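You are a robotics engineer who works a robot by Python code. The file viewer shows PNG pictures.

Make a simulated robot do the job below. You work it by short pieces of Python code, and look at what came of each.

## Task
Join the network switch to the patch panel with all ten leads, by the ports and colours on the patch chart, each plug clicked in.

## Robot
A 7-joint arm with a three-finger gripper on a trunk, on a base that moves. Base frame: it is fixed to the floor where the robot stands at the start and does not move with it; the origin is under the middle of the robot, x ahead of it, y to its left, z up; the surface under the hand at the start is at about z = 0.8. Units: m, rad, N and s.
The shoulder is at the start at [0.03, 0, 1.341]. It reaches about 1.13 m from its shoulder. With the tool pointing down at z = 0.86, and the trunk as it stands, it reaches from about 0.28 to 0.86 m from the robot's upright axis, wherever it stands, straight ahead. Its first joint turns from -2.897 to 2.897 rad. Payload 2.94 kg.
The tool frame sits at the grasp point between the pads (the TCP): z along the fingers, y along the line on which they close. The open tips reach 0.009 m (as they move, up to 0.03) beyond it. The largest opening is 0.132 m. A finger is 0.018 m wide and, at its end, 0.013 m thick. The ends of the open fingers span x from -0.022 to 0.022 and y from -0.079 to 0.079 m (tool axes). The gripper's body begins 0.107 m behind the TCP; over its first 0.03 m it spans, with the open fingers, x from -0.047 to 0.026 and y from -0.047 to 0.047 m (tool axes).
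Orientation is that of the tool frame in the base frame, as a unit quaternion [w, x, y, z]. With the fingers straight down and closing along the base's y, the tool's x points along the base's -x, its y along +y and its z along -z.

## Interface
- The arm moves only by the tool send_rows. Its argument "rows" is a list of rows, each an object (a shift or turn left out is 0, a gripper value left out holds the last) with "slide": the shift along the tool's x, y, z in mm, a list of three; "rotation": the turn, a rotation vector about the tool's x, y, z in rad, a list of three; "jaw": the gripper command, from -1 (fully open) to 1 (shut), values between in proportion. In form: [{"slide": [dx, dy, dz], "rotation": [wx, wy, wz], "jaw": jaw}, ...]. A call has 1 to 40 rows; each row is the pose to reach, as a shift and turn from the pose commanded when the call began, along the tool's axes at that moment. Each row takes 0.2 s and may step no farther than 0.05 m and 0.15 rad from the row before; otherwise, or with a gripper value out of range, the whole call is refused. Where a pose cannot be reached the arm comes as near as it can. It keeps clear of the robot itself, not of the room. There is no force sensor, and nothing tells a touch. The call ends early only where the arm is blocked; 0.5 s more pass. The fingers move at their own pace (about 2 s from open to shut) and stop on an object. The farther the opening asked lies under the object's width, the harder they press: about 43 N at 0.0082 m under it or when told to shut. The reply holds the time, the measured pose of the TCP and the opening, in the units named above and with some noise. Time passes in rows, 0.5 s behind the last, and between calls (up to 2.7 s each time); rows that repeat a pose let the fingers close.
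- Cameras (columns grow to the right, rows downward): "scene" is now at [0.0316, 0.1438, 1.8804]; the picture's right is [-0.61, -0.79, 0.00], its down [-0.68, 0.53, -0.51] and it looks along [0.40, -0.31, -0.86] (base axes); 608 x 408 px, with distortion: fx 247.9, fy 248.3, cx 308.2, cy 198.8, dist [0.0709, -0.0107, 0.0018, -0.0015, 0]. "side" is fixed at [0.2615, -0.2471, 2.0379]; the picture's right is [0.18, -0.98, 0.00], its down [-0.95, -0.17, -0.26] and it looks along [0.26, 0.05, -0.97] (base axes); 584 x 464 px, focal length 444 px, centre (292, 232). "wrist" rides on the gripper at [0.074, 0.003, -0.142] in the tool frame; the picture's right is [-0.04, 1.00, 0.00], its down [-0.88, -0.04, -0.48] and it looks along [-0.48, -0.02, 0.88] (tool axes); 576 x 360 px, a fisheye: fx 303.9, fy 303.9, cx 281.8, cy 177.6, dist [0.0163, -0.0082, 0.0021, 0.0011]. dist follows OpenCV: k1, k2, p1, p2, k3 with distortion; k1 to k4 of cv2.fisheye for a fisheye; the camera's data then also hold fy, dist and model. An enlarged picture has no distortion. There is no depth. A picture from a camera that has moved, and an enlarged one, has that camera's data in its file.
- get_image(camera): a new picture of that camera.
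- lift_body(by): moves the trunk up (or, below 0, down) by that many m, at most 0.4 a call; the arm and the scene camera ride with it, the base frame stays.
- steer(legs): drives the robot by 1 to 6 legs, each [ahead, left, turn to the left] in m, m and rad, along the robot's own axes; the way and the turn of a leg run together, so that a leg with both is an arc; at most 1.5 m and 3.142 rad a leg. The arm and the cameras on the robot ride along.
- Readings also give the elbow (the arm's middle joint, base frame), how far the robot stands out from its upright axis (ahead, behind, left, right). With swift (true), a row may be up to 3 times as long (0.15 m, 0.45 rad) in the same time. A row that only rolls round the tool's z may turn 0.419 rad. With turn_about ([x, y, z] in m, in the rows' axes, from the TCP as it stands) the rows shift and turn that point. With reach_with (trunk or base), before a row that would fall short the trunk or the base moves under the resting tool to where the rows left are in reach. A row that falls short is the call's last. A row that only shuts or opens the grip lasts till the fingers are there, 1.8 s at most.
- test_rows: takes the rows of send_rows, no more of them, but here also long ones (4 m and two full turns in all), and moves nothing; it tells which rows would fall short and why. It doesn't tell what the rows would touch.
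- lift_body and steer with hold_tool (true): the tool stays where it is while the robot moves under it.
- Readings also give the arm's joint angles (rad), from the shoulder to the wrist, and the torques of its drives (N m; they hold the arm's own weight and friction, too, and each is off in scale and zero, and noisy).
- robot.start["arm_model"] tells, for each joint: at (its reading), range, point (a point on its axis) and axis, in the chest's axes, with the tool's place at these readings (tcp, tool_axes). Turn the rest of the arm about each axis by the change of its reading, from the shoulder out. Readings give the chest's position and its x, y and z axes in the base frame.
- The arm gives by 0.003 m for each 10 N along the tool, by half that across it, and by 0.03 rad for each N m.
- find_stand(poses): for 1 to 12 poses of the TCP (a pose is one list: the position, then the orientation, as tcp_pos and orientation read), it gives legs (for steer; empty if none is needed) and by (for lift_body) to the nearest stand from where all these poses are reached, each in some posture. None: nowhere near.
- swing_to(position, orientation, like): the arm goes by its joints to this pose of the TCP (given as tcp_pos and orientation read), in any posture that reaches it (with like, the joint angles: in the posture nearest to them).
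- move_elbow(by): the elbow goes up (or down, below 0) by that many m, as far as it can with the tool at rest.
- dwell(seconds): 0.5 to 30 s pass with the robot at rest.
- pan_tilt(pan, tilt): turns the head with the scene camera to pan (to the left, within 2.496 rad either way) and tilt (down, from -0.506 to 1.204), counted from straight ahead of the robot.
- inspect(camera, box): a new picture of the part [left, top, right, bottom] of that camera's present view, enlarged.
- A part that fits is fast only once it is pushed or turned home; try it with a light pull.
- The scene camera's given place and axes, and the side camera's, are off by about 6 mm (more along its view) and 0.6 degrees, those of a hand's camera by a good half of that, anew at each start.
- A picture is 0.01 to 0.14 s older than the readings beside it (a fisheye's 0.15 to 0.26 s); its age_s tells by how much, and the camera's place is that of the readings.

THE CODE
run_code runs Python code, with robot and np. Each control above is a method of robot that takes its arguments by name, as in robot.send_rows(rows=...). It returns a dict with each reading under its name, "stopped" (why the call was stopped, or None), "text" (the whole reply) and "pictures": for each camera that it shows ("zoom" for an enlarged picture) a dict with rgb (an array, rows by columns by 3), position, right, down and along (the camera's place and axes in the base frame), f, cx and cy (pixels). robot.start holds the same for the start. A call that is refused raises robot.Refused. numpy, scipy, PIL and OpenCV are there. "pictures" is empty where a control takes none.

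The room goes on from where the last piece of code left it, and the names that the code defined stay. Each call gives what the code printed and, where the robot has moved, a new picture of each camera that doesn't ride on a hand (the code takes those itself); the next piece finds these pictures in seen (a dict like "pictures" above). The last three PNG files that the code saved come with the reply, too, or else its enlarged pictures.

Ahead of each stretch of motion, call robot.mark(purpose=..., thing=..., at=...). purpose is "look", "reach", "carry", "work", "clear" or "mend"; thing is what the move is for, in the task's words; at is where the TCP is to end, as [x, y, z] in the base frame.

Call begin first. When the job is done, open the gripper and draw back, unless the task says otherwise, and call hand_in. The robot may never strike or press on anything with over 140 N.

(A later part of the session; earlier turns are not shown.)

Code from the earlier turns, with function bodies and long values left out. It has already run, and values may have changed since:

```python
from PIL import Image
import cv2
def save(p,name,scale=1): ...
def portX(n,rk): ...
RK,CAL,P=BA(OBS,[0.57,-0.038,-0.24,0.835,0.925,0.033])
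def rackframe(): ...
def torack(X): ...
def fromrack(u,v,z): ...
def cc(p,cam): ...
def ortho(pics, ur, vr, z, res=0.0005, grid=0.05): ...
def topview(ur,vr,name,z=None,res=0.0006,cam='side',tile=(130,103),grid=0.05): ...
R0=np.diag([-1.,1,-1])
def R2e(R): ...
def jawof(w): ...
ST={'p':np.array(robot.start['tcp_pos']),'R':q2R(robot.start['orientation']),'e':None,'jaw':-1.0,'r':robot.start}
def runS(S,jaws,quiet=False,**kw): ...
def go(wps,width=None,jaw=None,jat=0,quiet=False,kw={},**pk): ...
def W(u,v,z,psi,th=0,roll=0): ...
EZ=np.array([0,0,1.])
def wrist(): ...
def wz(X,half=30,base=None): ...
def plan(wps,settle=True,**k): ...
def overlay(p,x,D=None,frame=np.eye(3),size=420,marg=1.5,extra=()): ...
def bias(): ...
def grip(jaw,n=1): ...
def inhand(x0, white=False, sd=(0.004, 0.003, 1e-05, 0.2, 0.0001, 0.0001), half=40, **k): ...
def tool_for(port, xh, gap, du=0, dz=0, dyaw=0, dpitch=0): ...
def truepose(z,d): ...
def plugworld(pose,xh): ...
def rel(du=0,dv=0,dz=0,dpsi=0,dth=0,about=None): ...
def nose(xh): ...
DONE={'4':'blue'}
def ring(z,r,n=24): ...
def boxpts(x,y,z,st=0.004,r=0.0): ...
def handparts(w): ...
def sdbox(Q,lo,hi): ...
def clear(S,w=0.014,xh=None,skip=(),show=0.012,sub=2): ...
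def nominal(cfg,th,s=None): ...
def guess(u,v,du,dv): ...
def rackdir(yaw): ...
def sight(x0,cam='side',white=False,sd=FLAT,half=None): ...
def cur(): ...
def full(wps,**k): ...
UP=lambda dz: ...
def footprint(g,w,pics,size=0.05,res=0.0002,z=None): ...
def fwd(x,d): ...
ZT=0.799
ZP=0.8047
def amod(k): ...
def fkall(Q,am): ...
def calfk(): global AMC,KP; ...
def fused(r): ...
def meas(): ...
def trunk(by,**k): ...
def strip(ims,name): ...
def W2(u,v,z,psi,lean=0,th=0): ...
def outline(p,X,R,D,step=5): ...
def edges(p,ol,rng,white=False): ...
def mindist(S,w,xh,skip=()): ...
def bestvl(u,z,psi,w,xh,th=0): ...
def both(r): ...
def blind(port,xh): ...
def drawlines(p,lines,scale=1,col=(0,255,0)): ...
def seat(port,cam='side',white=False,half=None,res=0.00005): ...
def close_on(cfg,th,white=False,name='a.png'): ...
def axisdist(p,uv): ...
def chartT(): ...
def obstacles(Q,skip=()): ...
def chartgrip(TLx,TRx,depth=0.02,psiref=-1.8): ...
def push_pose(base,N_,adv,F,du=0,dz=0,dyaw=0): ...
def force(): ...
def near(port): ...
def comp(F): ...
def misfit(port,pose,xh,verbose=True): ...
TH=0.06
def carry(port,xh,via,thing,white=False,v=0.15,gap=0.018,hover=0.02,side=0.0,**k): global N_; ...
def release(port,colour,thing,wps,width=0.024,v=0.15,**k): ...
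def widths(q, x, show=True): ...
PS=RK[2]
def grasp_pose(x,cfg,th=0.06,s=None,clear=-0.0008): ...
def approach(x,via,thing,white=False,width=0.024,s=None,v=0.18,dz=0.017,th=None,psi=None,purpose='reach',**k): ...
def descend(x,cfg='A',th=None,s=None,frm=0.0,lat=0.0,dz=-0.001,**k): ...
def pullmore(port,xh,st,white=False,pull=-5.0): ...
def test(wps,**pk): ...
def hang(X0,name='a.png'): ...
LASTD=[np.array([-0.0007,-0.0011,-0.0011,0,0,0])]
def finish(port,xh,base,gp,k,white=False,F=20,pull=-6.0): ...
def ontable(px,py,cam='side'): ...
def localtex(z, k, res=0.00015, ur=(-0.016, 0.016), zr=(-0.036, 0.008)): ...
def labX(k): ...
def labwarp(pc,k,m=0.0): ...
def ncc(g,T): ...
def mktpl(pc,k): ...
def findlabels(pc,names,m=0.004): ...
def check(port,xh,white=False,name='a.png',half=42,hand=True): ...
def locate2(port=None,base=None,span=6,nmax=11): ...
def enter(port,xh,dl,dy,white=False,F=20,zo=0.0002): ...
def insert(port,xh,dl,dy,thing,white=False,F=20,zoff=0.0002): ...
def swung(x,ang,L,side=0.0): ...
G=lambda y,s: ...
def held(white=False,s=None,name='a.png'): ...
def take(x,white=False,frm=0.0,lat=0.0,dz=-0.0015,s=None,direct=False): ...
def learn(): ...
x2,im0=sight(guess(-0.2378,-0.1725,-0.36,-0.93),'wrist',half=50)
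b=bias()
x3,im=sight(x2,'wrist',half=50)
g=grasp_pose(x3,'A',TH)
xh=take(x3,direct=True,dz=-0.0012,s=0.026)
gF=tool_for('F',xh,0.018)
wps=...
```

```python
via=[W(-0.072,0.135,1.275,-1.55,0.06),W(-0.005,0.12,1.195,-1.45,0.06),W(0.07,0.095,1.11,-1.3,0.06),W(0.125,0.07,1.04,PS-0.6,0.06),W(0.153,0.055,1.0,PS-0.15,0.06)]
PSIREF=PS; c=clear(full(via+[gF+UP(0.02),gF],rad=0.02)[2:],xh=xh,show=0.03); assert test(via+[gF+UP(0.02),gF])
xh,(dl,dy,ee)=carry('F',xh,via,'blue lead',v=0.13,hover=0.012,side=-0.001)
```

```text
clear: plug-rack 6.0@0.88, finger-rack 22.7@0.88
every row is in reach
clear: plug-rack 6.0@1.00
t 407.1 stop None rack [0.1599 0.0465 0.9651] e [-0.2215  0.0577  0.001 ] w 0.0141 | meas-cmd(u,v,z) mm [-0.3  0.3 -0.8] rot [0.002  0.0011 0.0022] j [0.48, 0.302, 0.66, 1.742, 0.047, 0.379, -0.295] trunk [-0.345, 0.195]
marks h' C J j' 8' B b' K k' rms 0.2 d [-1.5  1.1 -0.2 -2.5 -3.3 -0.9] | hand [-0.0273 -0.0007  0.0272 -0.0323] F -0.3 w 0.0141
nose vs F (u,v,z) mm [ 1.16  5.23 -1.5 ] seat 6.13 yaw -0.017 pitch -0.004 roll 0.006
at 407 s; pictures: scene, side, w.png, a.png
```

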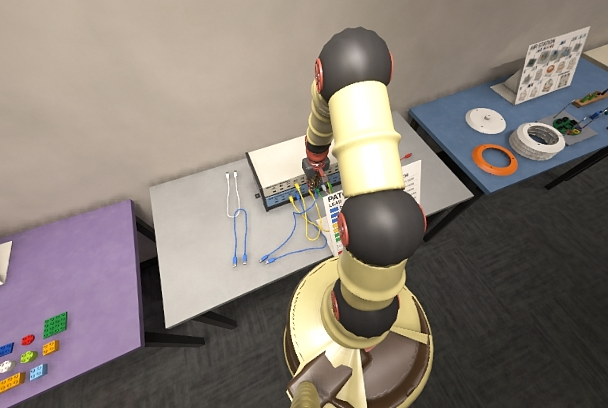

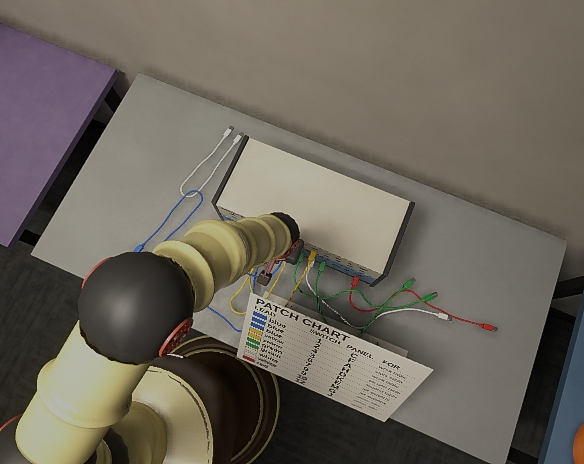

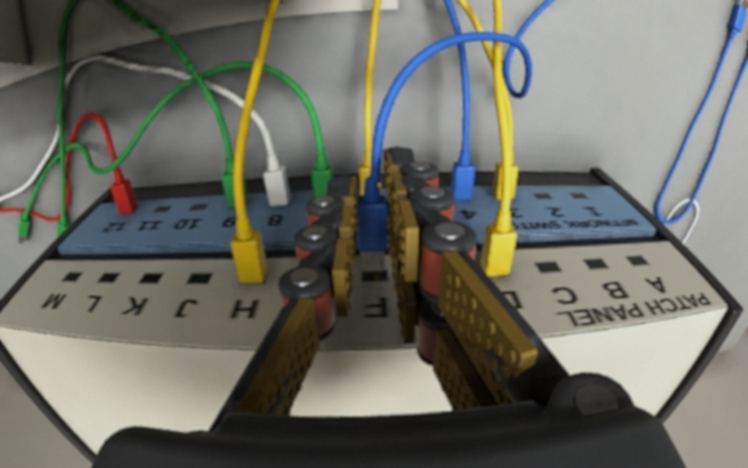

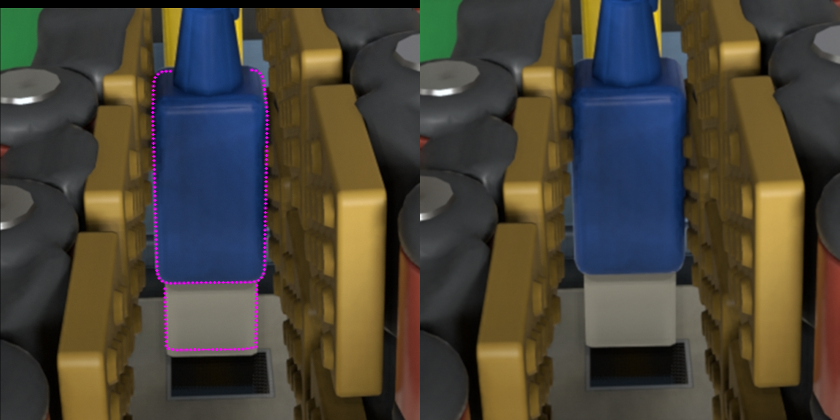

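```python
learn()
xp,e,q=inhand(xh,sd=(.004,.003,.003,.2,.2,1e-4),rngs=(2,1.5,1,.7,.5)); print(xp,e)
xq,e2,q=inhand(xh,sd=(.004,.003,1e-5,.2,.2,1e-4),rngs=(2,1.5,1,.7,.5)); print(xq,e2)
xr,e3,q=inhand(xh,rngs=(2,1.5,1,.7,.5)); print(xr,e3)
z=wz([plugworld(meas(),xh)[:3]] if False else [meas()[0]+meas()[1]@xh[:3]],30)
strip([overlay(q,xp,frame=R0,size=600,marg=1.3),cv2.resize(z['rgb'].astype(np.uint8),(600,600))],'a.png')
```

```text
learnt C
[-0.0266 -0.0007  0.0253 -0.0327  0.0263  0.    ] 0.3439822462099433
[-0.0278 -0.0007  0.0272 -0.0326  0.0372  0.    ] 0.35092988135344844
[-0.0273 -0.0007  0.0272 -0.0327 -0.0593  0.    ] 0.35557884026576747
at 407 s; pictures: a.png
```

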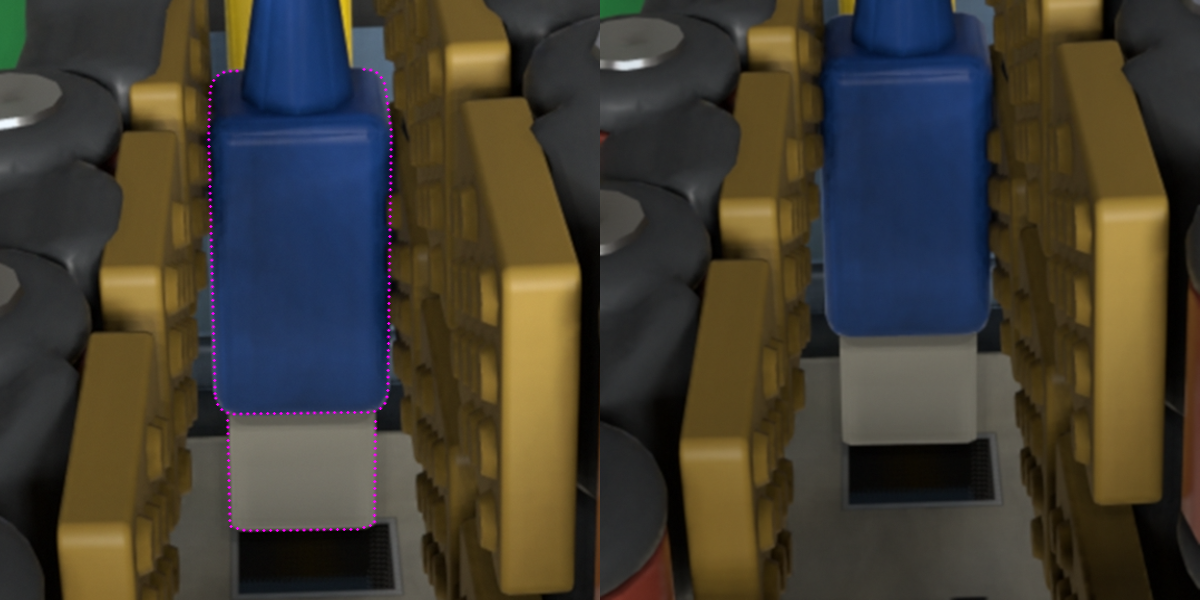

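```python
xh=xp.copy(); xh[2]+=0.0004; xh[0]-=0.0002
xh,(dl,dy,ee)=check('F',xh); N_=nose(xh)
robot.mark(purpose='work',thing='blue lead',at=[float(v) for v in rel(-dl[0],-dl[1]-0.0117,-dl[2])[:3]])
cu=dl[0]+0.7*np.clip(LASTD[0][0],-0.002,0.002)
tgt=rel(-cu*0.85,-(dl[1]-0.0025),(0.0002-dl[2])*0.85,-dy,-0.05,about=N_); print(tgt[3:])
c=clear(tgt+np.r_[rackframe()[1]*0.0142,0,0,0],show=0.02)
go([tgt],v=0.03,quiet=True)
xh,(dl,dy,ee)=check('F',xh)
```

```text
marks h' C c' J j' 8' B b' K k' rms 0.2 d [-1.5  1.1 -0.2 -2.5 -3.3 -0.9] | hand [-0.0268 -0.0007  0.0257 -0.0328] F -0.3 w 0.0141
nose vs F (u,v,z) mm [1.19 5.82 1.04] seat 5.20 yaw -0.018 pitch 0.082 roll 0.006
[-0.2055  0.0093 -0.0007]
clear: finger-rack 4.5@0.00
marks f' h' C c' J j' 4' 8' B b' K k' rms 0.3 d [-0.   1.   0.7  0.7 -0.5  1.2] | hand [-0.0268 -0.0007  0.0257 -0.0312] F -0.4 w 0.0141
nose vs F (u,v,z) mm [-0.56  1.72  0.51] seat 1.42 yaw -0.000 pitch 0.037 roll 0.002
at 408 s; pictures: scene, side, a.png
```

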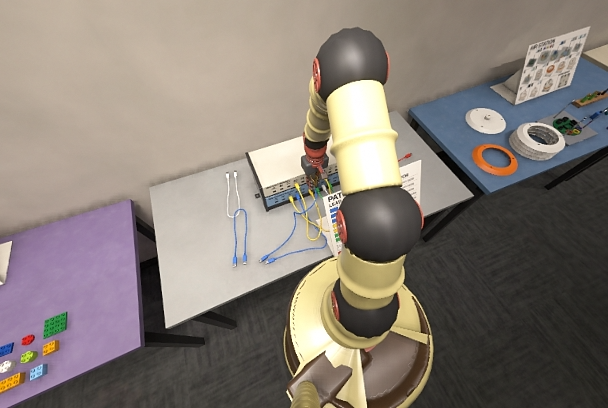

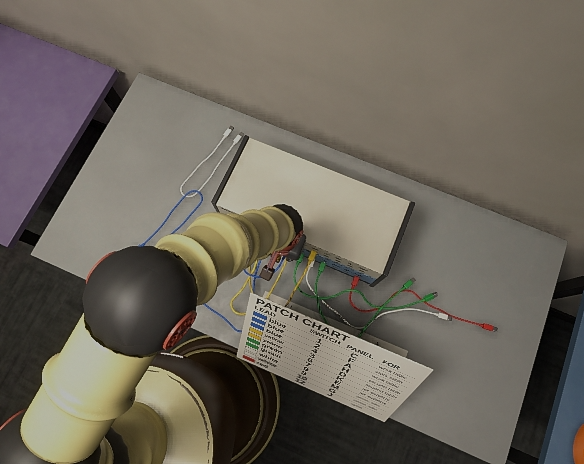

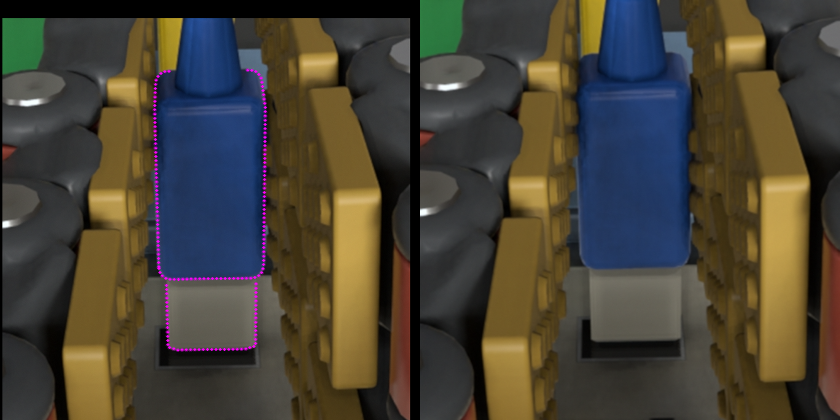

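```python
ok,xh,st=enter('F',xh,dl,dy,zo=0.0003)
```

```text
marks f' h' C c' J j' 8' B b' K k' rms 0.3 d [ 0.  -0.2 -1.1 -3.7 -2.3  0.9] | hand [-0.027  -0.0008  0.0257 -0.0378] F 2.3 w 0.0141
nose vs F (u,v,z) mm [ 0.37 -3.74  0.38] seat -3.97 yaw -0.006 pitch 0.032 roll 0.004
marks d' h' C c' J j' 8' B b' K k' rms 0.2 d [-0.8 -0.   0.3  0.3 -3.6  0.9] | hand [-0.0269 -0.0008  0.0257 -0.0408] F 17.1 w 0.0141
nose vs F (u,v,z) mm [  0.08 -11.84   0.51] seat -12.15 yaw -0.011 pitch 0.041 roll 0.005
marks d' h' C c' J j' 8' B b' K k' rms 0.2 d [-0.8  1.8 -0.5 -6.9 -0.6  0.4] | hand [-0.0269 -0.0008  0.0257 -0.041 ] F -3.4 w 0.0141
nose vs F (u,v,z) mm [  0.07 -11.78   0.34] seat -11.99 yaw -0.011 pitch 0.026 roll -0.000
HELD pull -4.0
at 412 s; pictures: scene, side, a.png, b.png
```

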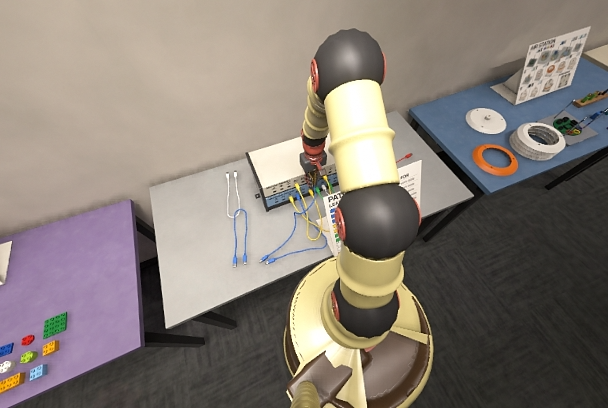

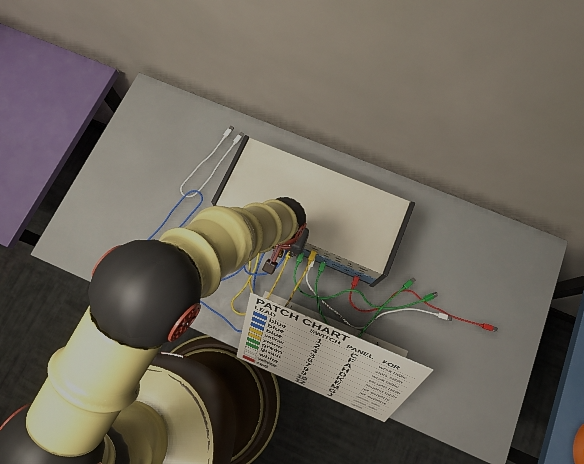

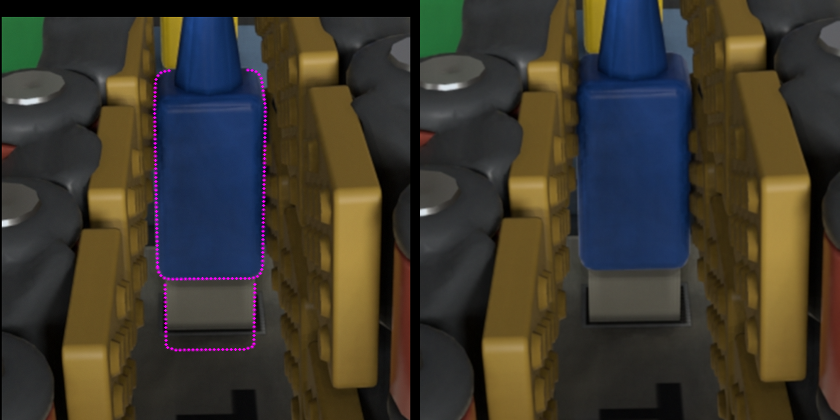

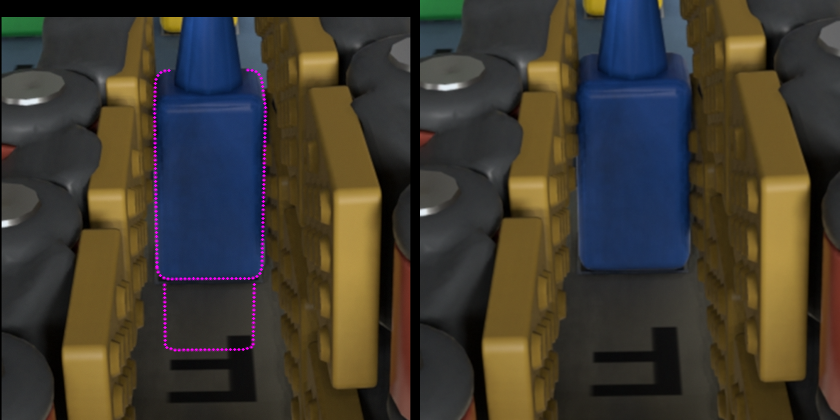

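```python
_=topview((-0.27,0.14),(-0.03,0.31),'t.png',res=0.00045,cam='scene',tile=(100,68))
```

```text
at 412 s; pictures: t.png
```

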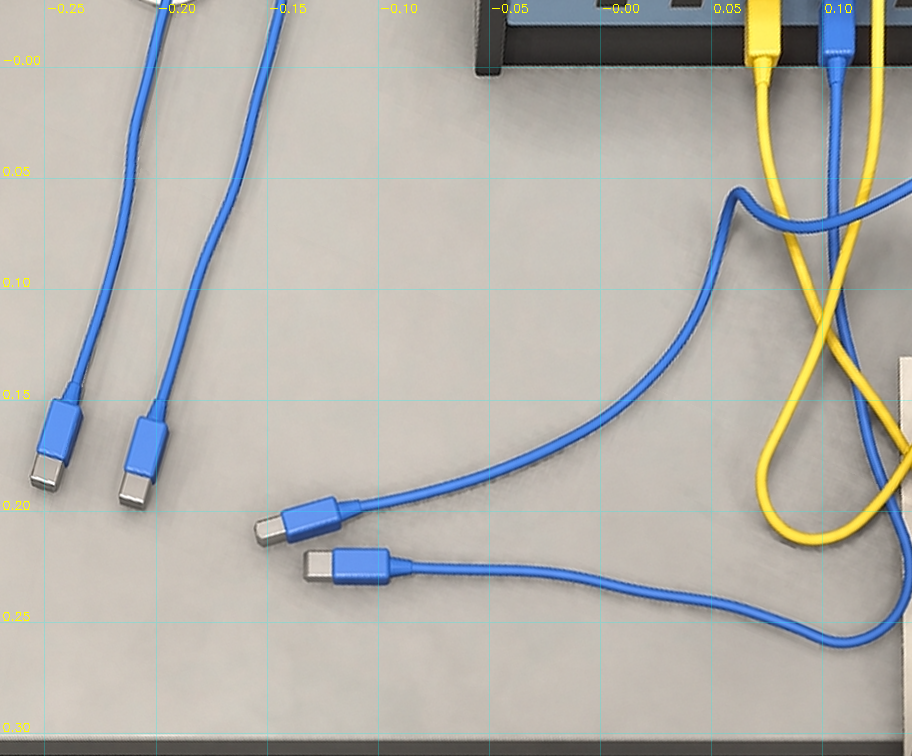

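```python
xa,ia=sight(guess(-0.142,0.2065,-0.97,0.24),'scene'); xb,ib=sight(guess(-0.1205,0.2245,-1,0.0),'scene'); strip([ia,ib],'b.png')
g=grasp_pose(xa,'A',TH,-0.012); print(torack(g[:3]),g[3:])
via=[W(0.15,0.04,1.03,PS+0.05,0.05),W(0.02,0.1,1.02,0.6,0.06),W(-0.12,0.19,0.93,1.45,0.06)]
test([rel(0,0.002,0.018)]+via+[g+UP(0.05),g,grasp_pose(swung(xa,-0.2,0.09),'A',TH)])
test([rel(0,0.002,0.018)]+via+[grasp_pose(xb,'A',TH)])
```

```text
scene plug [-0.1424  0.2072  0.8047] dir [-0.9601  0.2797] ang [ 1.6188  0.     -0.    ] rms 0.79
scene plug [-0.1207  0.2245  0.8047] dir [-0.9999  0.0141] ang [ 1.3494  0.     -0.    ] rms 0.49
[-0.1525  0.2101  0.8298] [1.6188 0.06   0.    ]
every row is in reach
every row is in reach
at 412 s; pictures: scene, side, b.png
```

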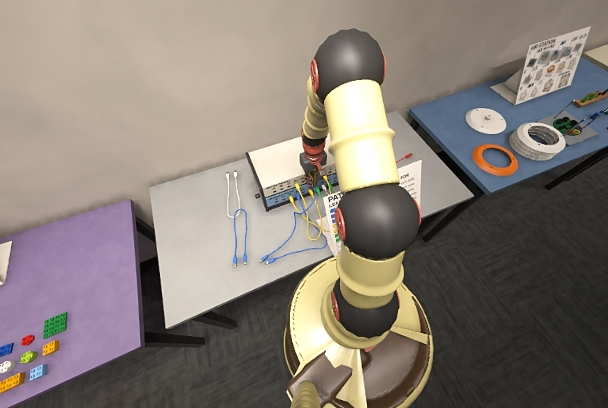

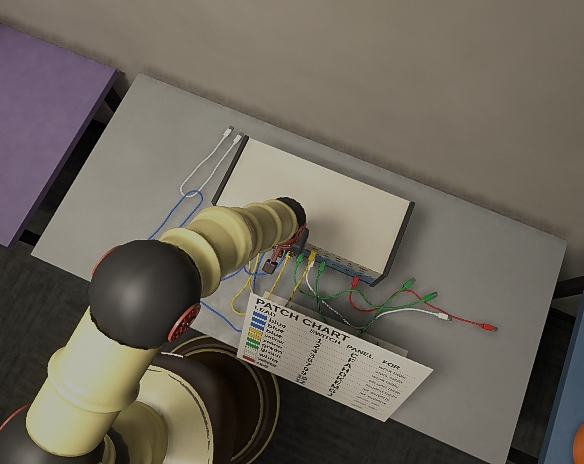

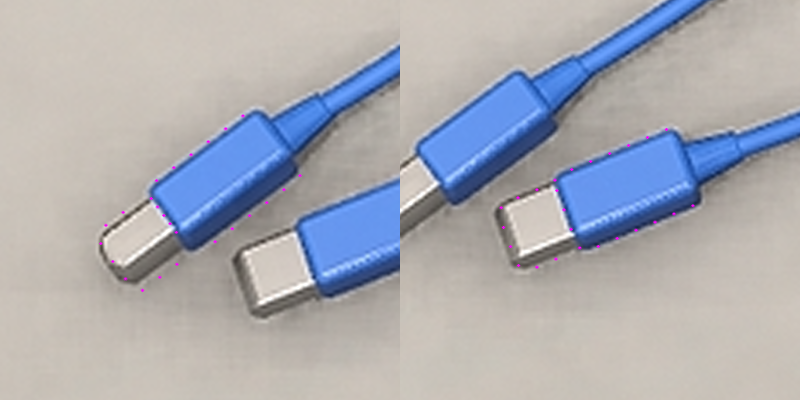

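```python
xs=xa.copy(); xs[2]=ZT+0.0068; xs[5]=np.pi/2
xs,im=sight(xs,'scene'); strip([im],'b.png')
r=release('F','blue','blue lead',[W(0.157,0.04,1.03,PS+0.05,0.04)],width=0.022)
x=approach(xs,[W(0.02,0.1,1.02,0.6,0.06),W(-0.12,0.19,0.93,1.45,0.06)],'blue lead',psi=1.6,width=0.022,v=0.2,s=-0.008,dz=0.022)
save(wrist(),'w.png',1.3)
print(seat('F','side').shape)
```

```text
scene plug [-0.1434  0.2073  0.8058] dir [-0.9645  0.2641] ang [1.6025 0.     1.5708] rms 0.30
clear: finger-rack 8.7@0.00
t 413.1 stop None rack [0.16   0.0302 0.9678] e [-0.2056  0.0057 -0.001 ] w 0.0197 | meas-cmd(u,v,z) mm [-1.1 -0.3  0.4] rot [-0.0006 -0.0015 -0.0002] j [0.466, 0.353, 0.627, 1.681, 0.005, 0.471, -0.258] trunk [-0.345, 0.195]
t 415.3 stop None rack [0.1576 0.0391 1.0289] e [-0.187   0.0349  0.0015] w 0.0217 | meas-cmd(u,v,z) mm [ 0.6 -0.9 -1.1] rot [ 0.0024  0.0047 -0.0015] j [0.471, 0.222, 0.595, 1.758, 0.026, 0.529, -0.298] trunk [-0.345, 0.195]
clear: 
t 420.1 stop None rack [-0.1487  0.2106  0.854 ] e [1.6007 0.0599 0.0006] w 0.0217 | meas-cmd(u,v,z) mm [1.5 0.7 0. ] rot [-0.0001  0.0006 -0.0019] j [-0.251, 0.211, 1.073, 1.712, 0.442, 0.14, -1.778] trunk [-0.345, 0.195]
wrist plug [-0.1384  0.2066  0.8058] dir [-0.9624  0.2715] ang [ 1.6102 -0.      1.5708] rms 0.42
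F side plug front (u,v) mm [-0.55  0.25] rms 0.27
(400, 480, 3)
at 420 s; pictures: scene, side, b.png, a.png, w.png
```

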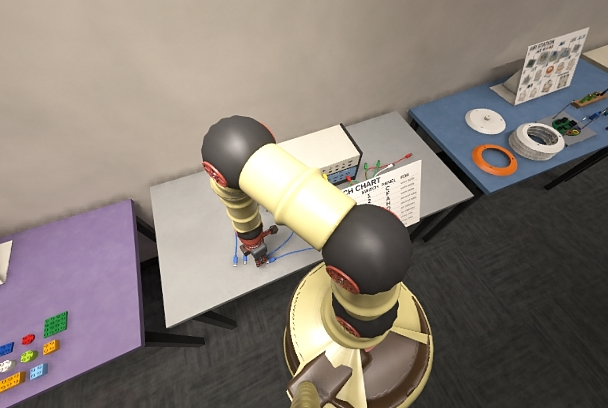

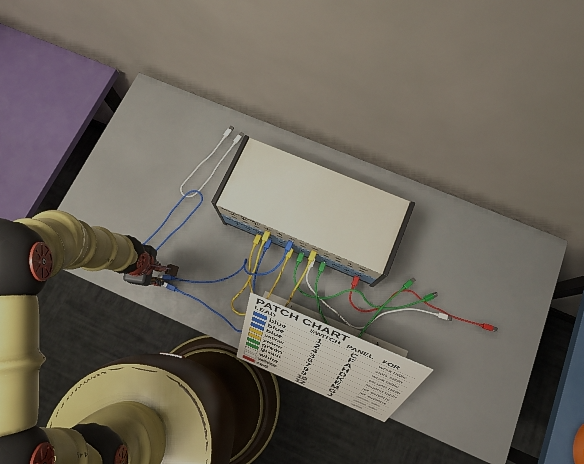

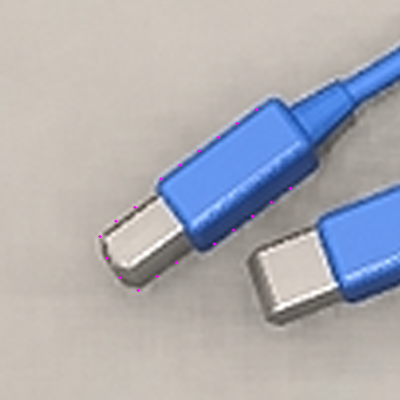

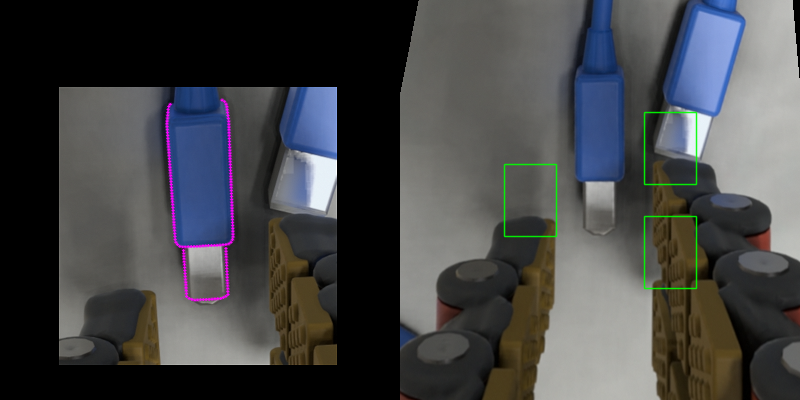

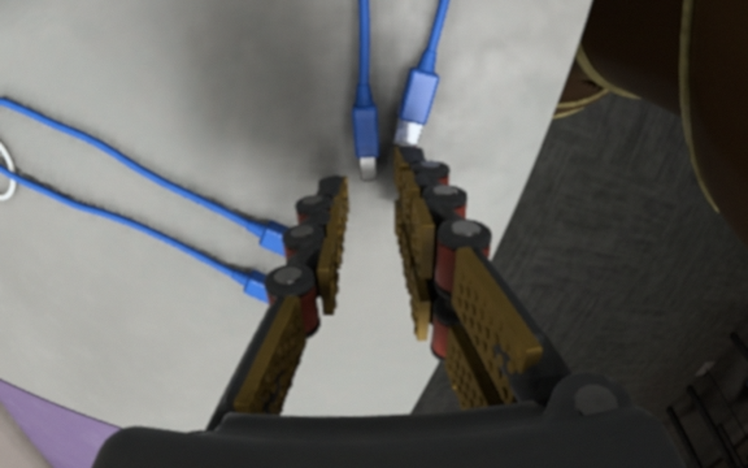

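```python
b=bias(); b[3:]=0
def GP(x,s,side=0.0,up=0.0,ang=0.0): return grasp_pose(swung(x,ang,0.09,side),'A',TH,s)+UP(0.0007+up)-b
wps=[GP(x,-0.021,0.002,0.014),GP(x,-0.021,0.002,0.0045),GP(x,-0.007,0.002,0.0045),GP(x,-0.008,0.0053,0.005),GP(x,-0.008,0.0213,0.0162),GP(x,-0.006,0.022,0.021)]
assert test(wps)
robot.mark(purpose='work',thing='blue lead',at=[float(v) for v in wps[-1][:3]])
r=go(wps,v=0.035,rad=0.002)
save(wrist(),'w.png',1.3)
Image.fromarray(ortho([cc(wrist(),'wrist'),cc(wz([x[:3]],70),'wrist')],(-0.19,-0.07),(0.14,0.26),ZP,0.00018,0.01)).save('t.png')
```

```text
every row is in reach
t 422.7 stop None rack [-0.151   0.1858  0.854 ] e [1.6112 0.0589 0.002 ] w 0.0217 | meas-cmd(u,v,z) mm [-0.8 -0.1  1.4] rot [-0.0012  0.002   0.001 ] j [-0.227, 0.274, 1.011, 1.688, 0.363, 0.166, -1.735] trunk [-0.345, 0.195]
at 423 s; pictures: scene, side, w.png, t.png
```

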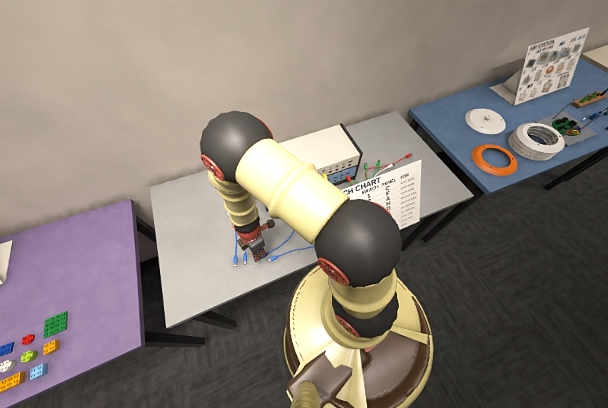

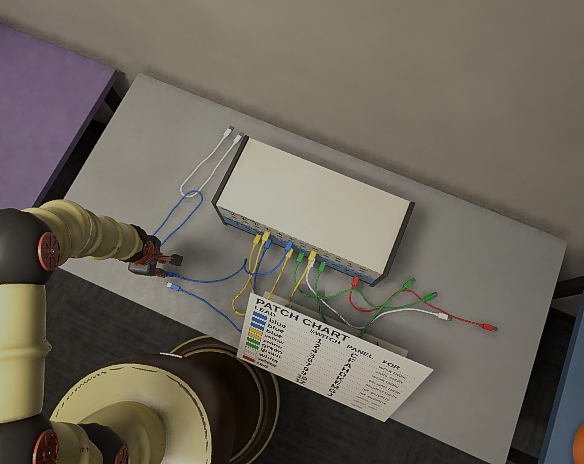

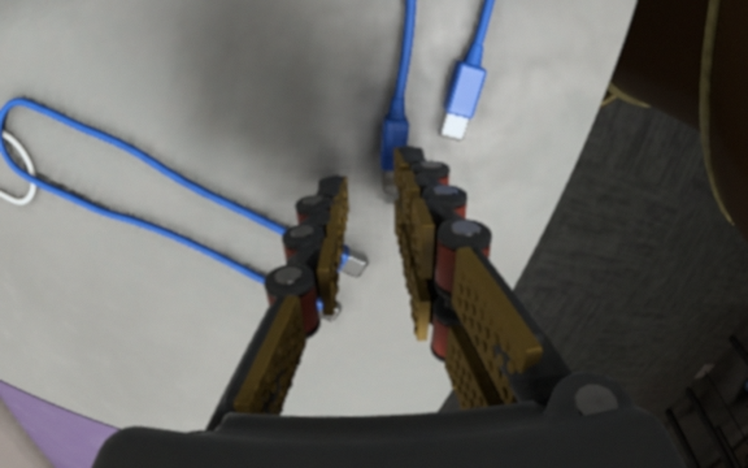

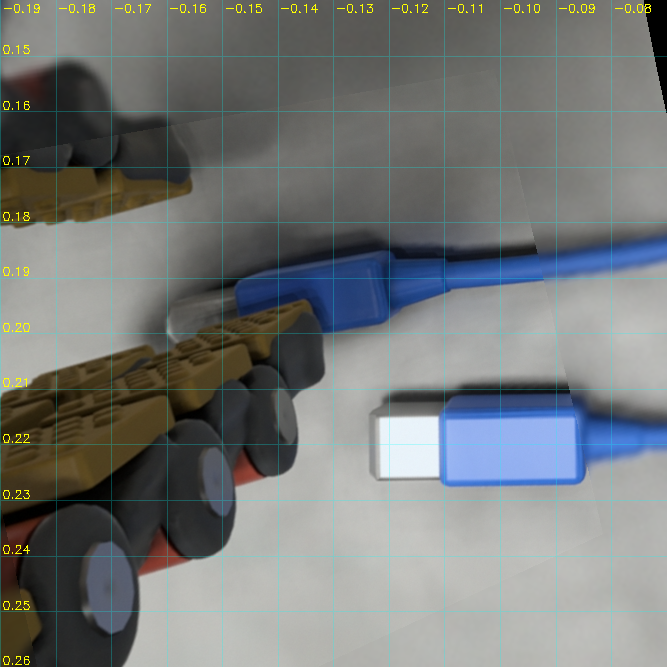

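```python
X=fromrack(-0.14,0.196,ZP)
z=wz([X],32); P=hang(X,'b.png'); Image.fromarray(z['rgb'].astype(np.uint8)).save('a.png')
xs=guess(-0.146,0.197,-0.98,0.18); xs[2]=ZT+0.0068; xs[5]=np.pi/2
x2,im=sight(xs,'wrist',sd=[.004,.004,1e-5,.2,1e-4,1e-4]); strip([im],'c.png')
```

```text
wrist plug [-0.1445  0.1951  0.8058] dir [-0.9873  0.159 ] ang [ 1.495  -0.      1.5708] rms 0.41
at 423 s; pictures: b.png, a.png, c.png
```

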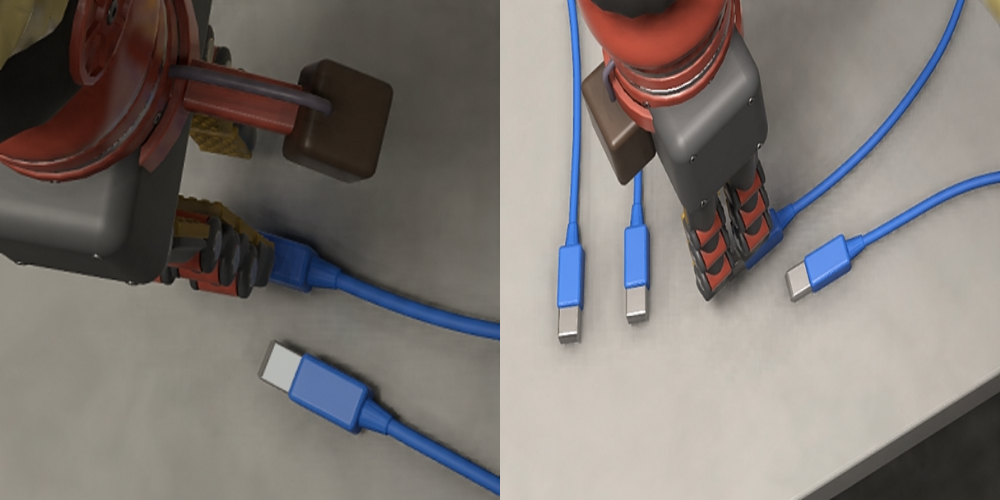

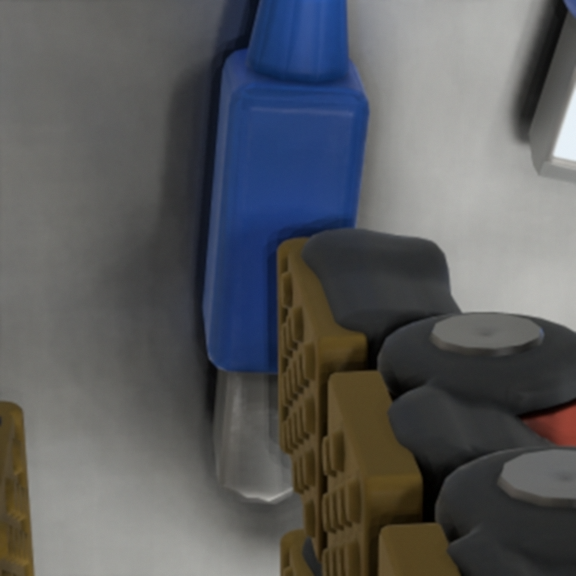

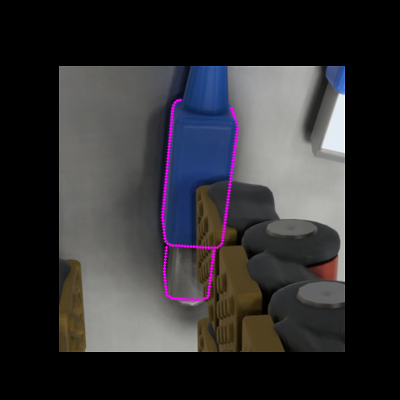

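```python
b=bias(); b[3:]=0
g=grasp_pose(swung(x2,0,0.02,0.001),'A',TH,0.014)
robot.mark(purpose='reach',thing='blue lead',at=[float(v) for v in g[:3]])
go([g+UP(0.02)-b],v=0.06,width=0.019)
x3,im=sight(x2,'wrist',sd=[.004,.004,1e-5,.2,1e-4,1e-4]); g=grasp_pose(swung(x3,0,0.02,0.001),'A',TH,0.014)
strip([im,footprint(g,0.019,[cc(wz([x3[:3]],75),'wrist')],res=0.00025)],'a.png')
```

```text
t 423.8 stop None rack [-0.1289  0.1928  0.8504] e [1.5004 0.0622 0.0026] w 0.0187 | meas-cmd(u,v,z) mm [-0.4  1.   1. ] rot [0.0024 0.0024 0.0054] j [-0.183, 0.229, 1.073, 1.691, 0.442, 0.145, -1.747] trunk [-0.345, 0.195]
wrist plug [-0.1421  0.1973  0.8058] dir [-0.9864  0.1644] ang [ 1.5004 -0.      1.5708] rms 0.48
at 424 s; pictures: scene, side, a.png
```

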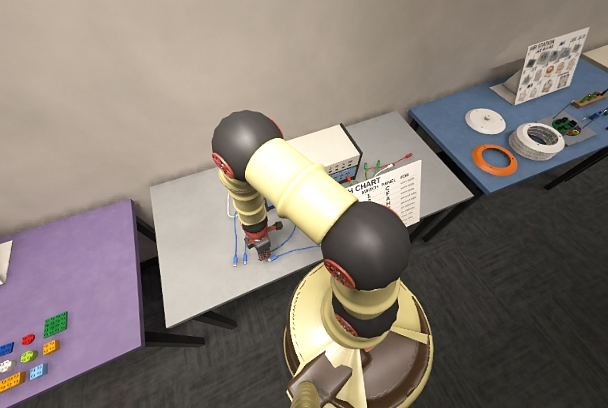

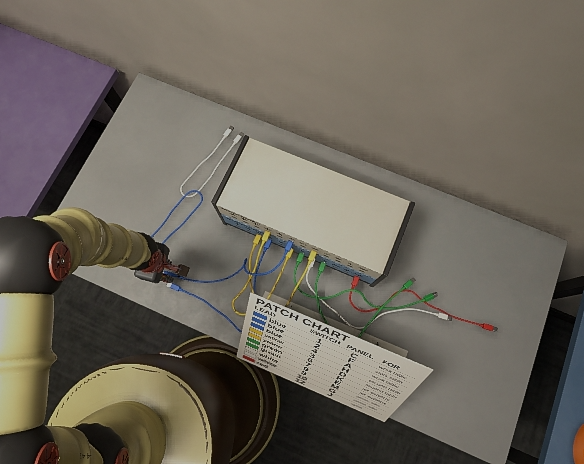

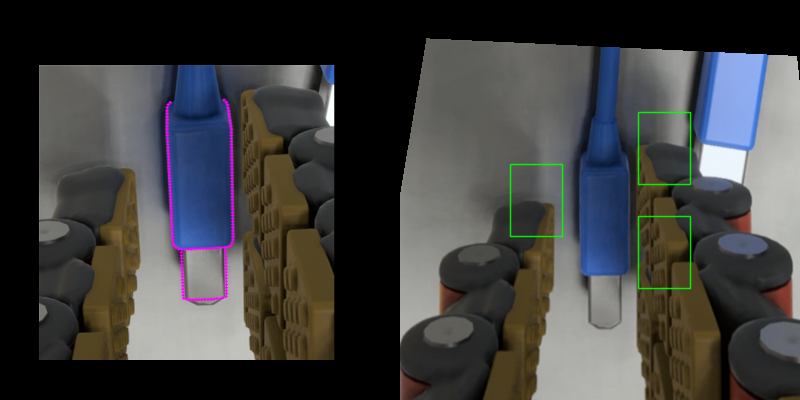

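```python
b=bias(); b[3:]*=0.5; g=grasp_pose(swung(x3,0,0.02,0.001),'A',TH,0.014)-b+UP(0.0002)
y=guess(-0.215,0.25,-0.9,0.43); g2=grasp_pose(y,'A',TH,0.014); g2[2]=g[2]+0.002
wps=[g+UP(0.03),W(-0.16,0.212,0.90,1.7,0.06),g2+UP(0.07),g2+UP(0.02),g2]
assert test([g]+wps)
S=plan([g+UP(0.007),g],v=0.05,rad=0.003); r=runS(np.vstack([S,S[-1:]]),[ST['jaw']]*len(S)+[1.0])
assert 0.009<r['grip_width']<0.0135
robot.mark(purpose='mend',thing='blue lead',at=[float(v) for v in g2[:3]])
r=go(wps,v=0.09)
_=topview((-0.27,0.2),(-0.03,0.31),'t.png',res=0.0006)
save(wrist(),'w.png',1.3)
```

```text
every row is in reach
t 426.0 stop None rack [-0.1261  0.193   0.8304] e [1.5001 0.0595 0.0044] w 0.0123 | meas-cmd(u,v,z) mm [0.5 0.2 0.3] rot [0.0011 0.0057 0.0025] j [-0.178, 0.248, 1.127, 1.632, 0.468, 0.133, -1.778] trunk [-0.345, 0.195]
t 429.1 stop None rack [-0.2016  0.2441  0.8322] e [1.7772 0.0599 0.0015] w 0.0123 | meas-cmd(u,v,z) mm [-0.6  0.7  0.1] rot [-0.0004  0.0014 -0.0037] j [-0.414, 0.227, 1.148, 1.625, 0.447, 0.138, -1.799] trunk [-0.345, 0.195]
at 429 s; pictures: scene, side, t.png, w.png
```

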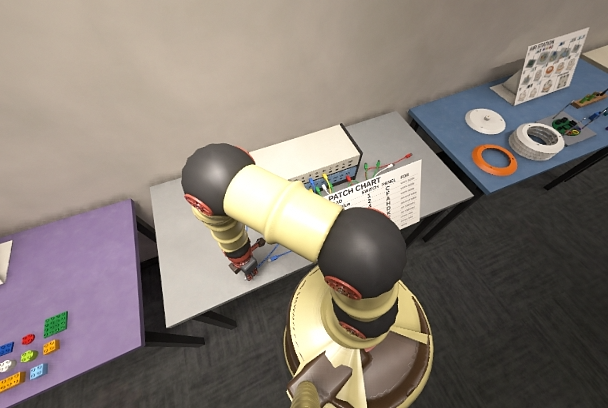

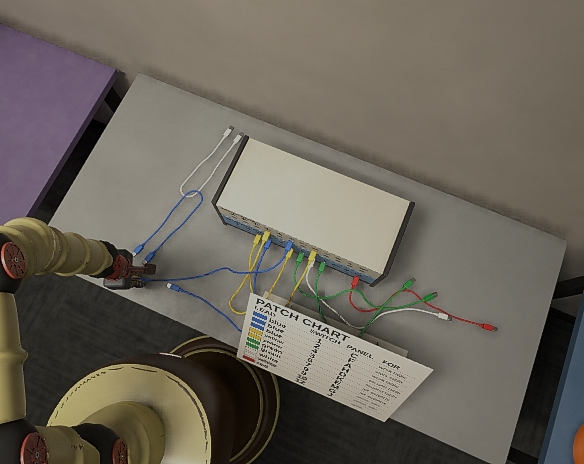

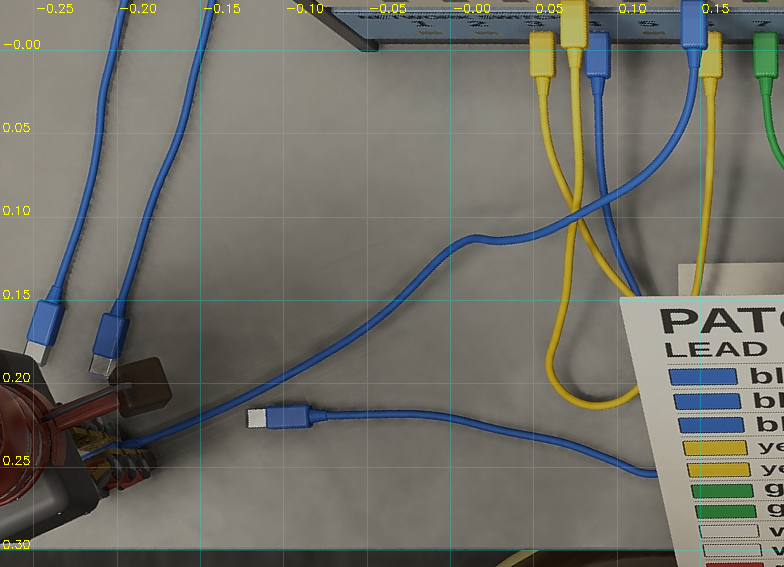

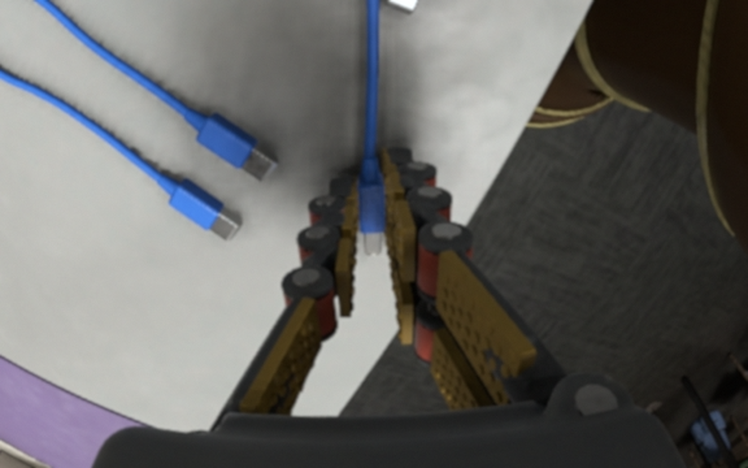

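```python
y0=y.copy(); y0[2]=ZT+0.0068; y0[5]=np.pi/2
r=grip(jawof(0.040))
save(wrist(),'w.png',1.3)
z=wz([y0[:3]],45); Image.fromarray(z['rgb'].astype(np.uint8)).save('a.png')
```

```text
t 430.3 stop None rack [-0.2018  0.2438  0.8319] e [ 1.785   0.058  -0.0001] w 0.0402 | meas-cmd(u,v,z) mm [-0.8  0.5 -0.1] rot [-0.0019 -0.0005  0.0041] j [-0.414, 0.23, 1.145, 1.625, 0.442, 0.138, -1.801] trunk [-0.345, 0.195]
at 430 s; pictures: scene, side, w.png, a.png
```

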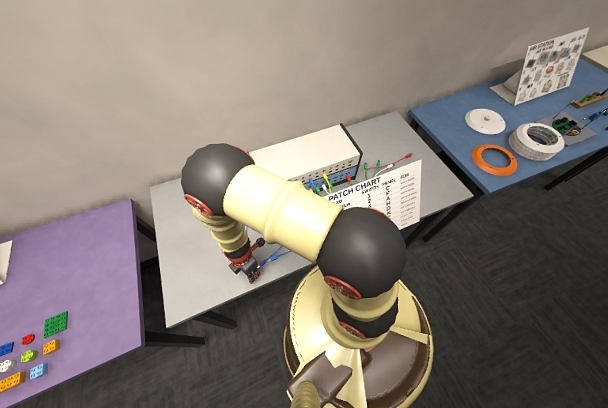

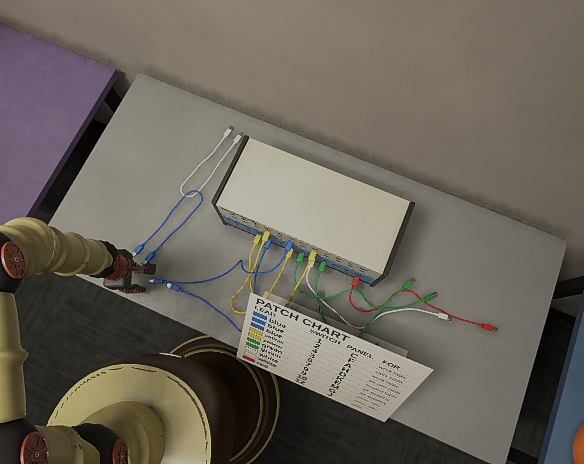

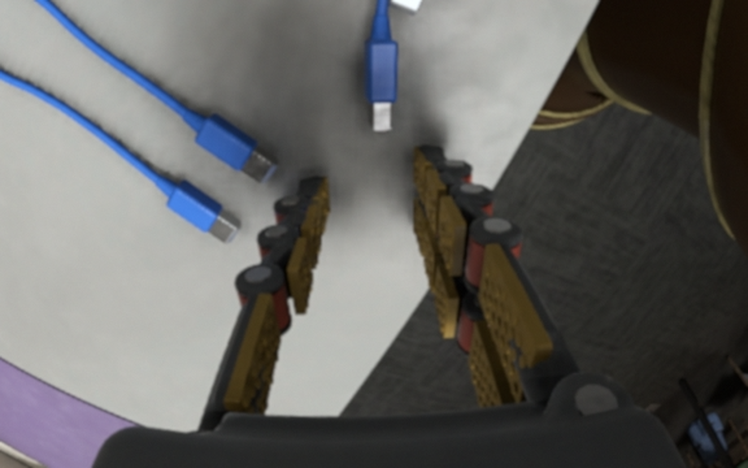

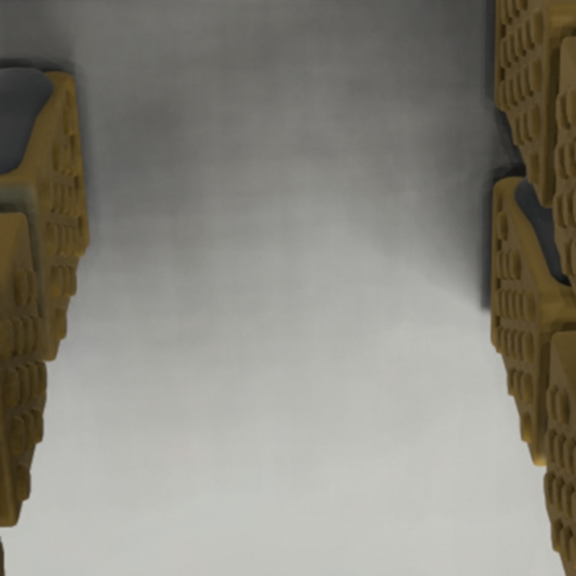

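```python
xn=nominal('A',TH); xn[2]=0.0272; xn[3]=-0.012; xn[1]=-0.0003; xn[0]=-0.026
PSIREF=PS; gF=tool_for('F',xn,0.0003); b=bias(); b[3:]=0
wps=[UP(0.03)+cur(),W(-0.12,0.19,0.96,1.3,0.06),W(0.03,0.09,1.04,0.4,0.06),W(0.15,0.04,1.04,PS+0.03,0.06),gF+UP(0.035)-b,gF+UP(0.02)-b]
c=clear(full(wps)[1:],0.022,skip=('F',),show=0.02); assert test(wps+[gF])
robot.mark(purpose='mend',thing='blue lead',at=[float(v) for v in gF[:3]])
r=go(wps,v=0.2,width=0.022,jat=2)
z0,d,obs,rms=locate2('F'); tp,tR=truepose(z0,d); e=R2e(tR)
print([a[3] for a in obs],rms,'true minus goal',np.round(torack(tp)-torack(gF[:3]),4),e-gF[3:])
save(wrist(),'w.png',1.3)
```

```text
clear: finger-rack 3.8@1.00, finger-table 9.6@0.00
every row is in reach
t 435.3 stop None rack [0.1607 0.0288 0.9862] e [-0.2267  0.0583  0.0063] w 0.022 | meas-cmd(u,v,z) mm [-0.1  1.4 -1.1] rot [ 0.0072  0.     -0.0031] j [0.475, 0.295, 0.635, 1.714, 0.049, 0.44, -0.284] trunk [-0.345, 0.195]
["f'", "h'", 'C', "c'", 'J', "j'", "8'", 'B', "b'", 'K', "k'"] 0.30420128979406946 true minus goal [ 0.002  -0.0004  0.0186] [-0.0006 -0.0026  0.0075]
at 435 s; pictures: scene, side, w.png
```

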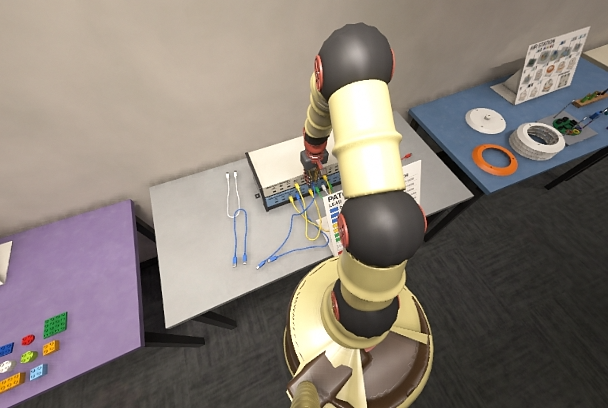

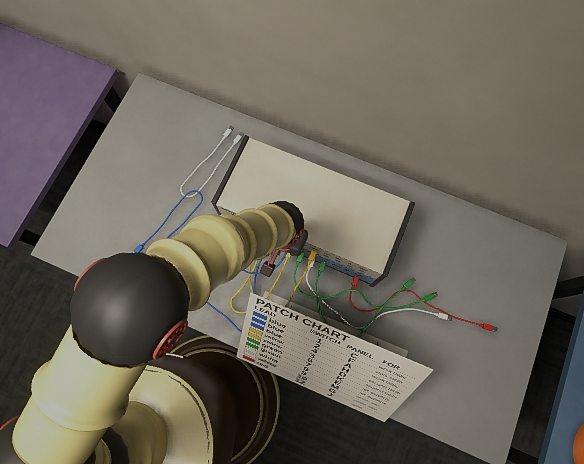

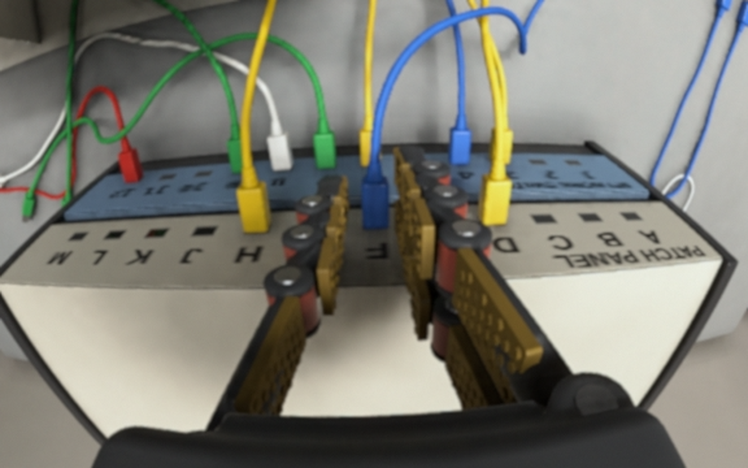

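```python
dd=torack(tp)-torack(gF[:3])
g=rel(-dd[0]*0.6,-dd[1]+0.0005,-dd[2]-0.0012)
S=plan([g+UP(0.008),g],v=0.05,rad=0.003); r=runS(np.vstack([S,S[-1:]]),[ST['jaw']]*len(S)+[1.0])
del DONE['F']
z0,d,obs,rms=locate2('F'); tp,tR=truepose(z0,d); o,n,t=rackframe()
x0=xn.copy(); x0[:3]=tR.T@(portX('F',RK)-n*0.0003-EZ*0.0002-tp); x0[4]=-R2e(tR)[1]; print('expected',x0)
xh,(dl,dy,ee)=check('F',x0)
```

```text
t 437.5 stop None rack [0.1596 0.0287 0.9668] e [-0.2248  0.065   0.0012] w 0.0141 | meas-cmd(u,v,z) mm [ 0.1  0.3 -0.7] rot [ 0.0008 -0.0053 -0.0012] j [0.471, 0.321, 0.654, 1.703, 0.047, 0.396, -0.281] trunk [-0.349, 0.191]
expected [-0.0267 -0.0013  0.0267 -0.012  -0.0625  0.    ]
marks d' h' C c' J j' 8' B b' K k' rms 0.2 d [ 0.2  0.1  0.4 -2.6 -2.2 -0.5] | hand [-0.0268 -0.0009  0.0267 -0.0453] F -0.9 w 0.0141
nose vs F (u,v,z) mm [ -0.02 -11.72  -0.2 ] seat -11.60 yaw -0.034 pitch -0.000 roll 0.006
at 438 s; pictures: scene, side, a.png
```

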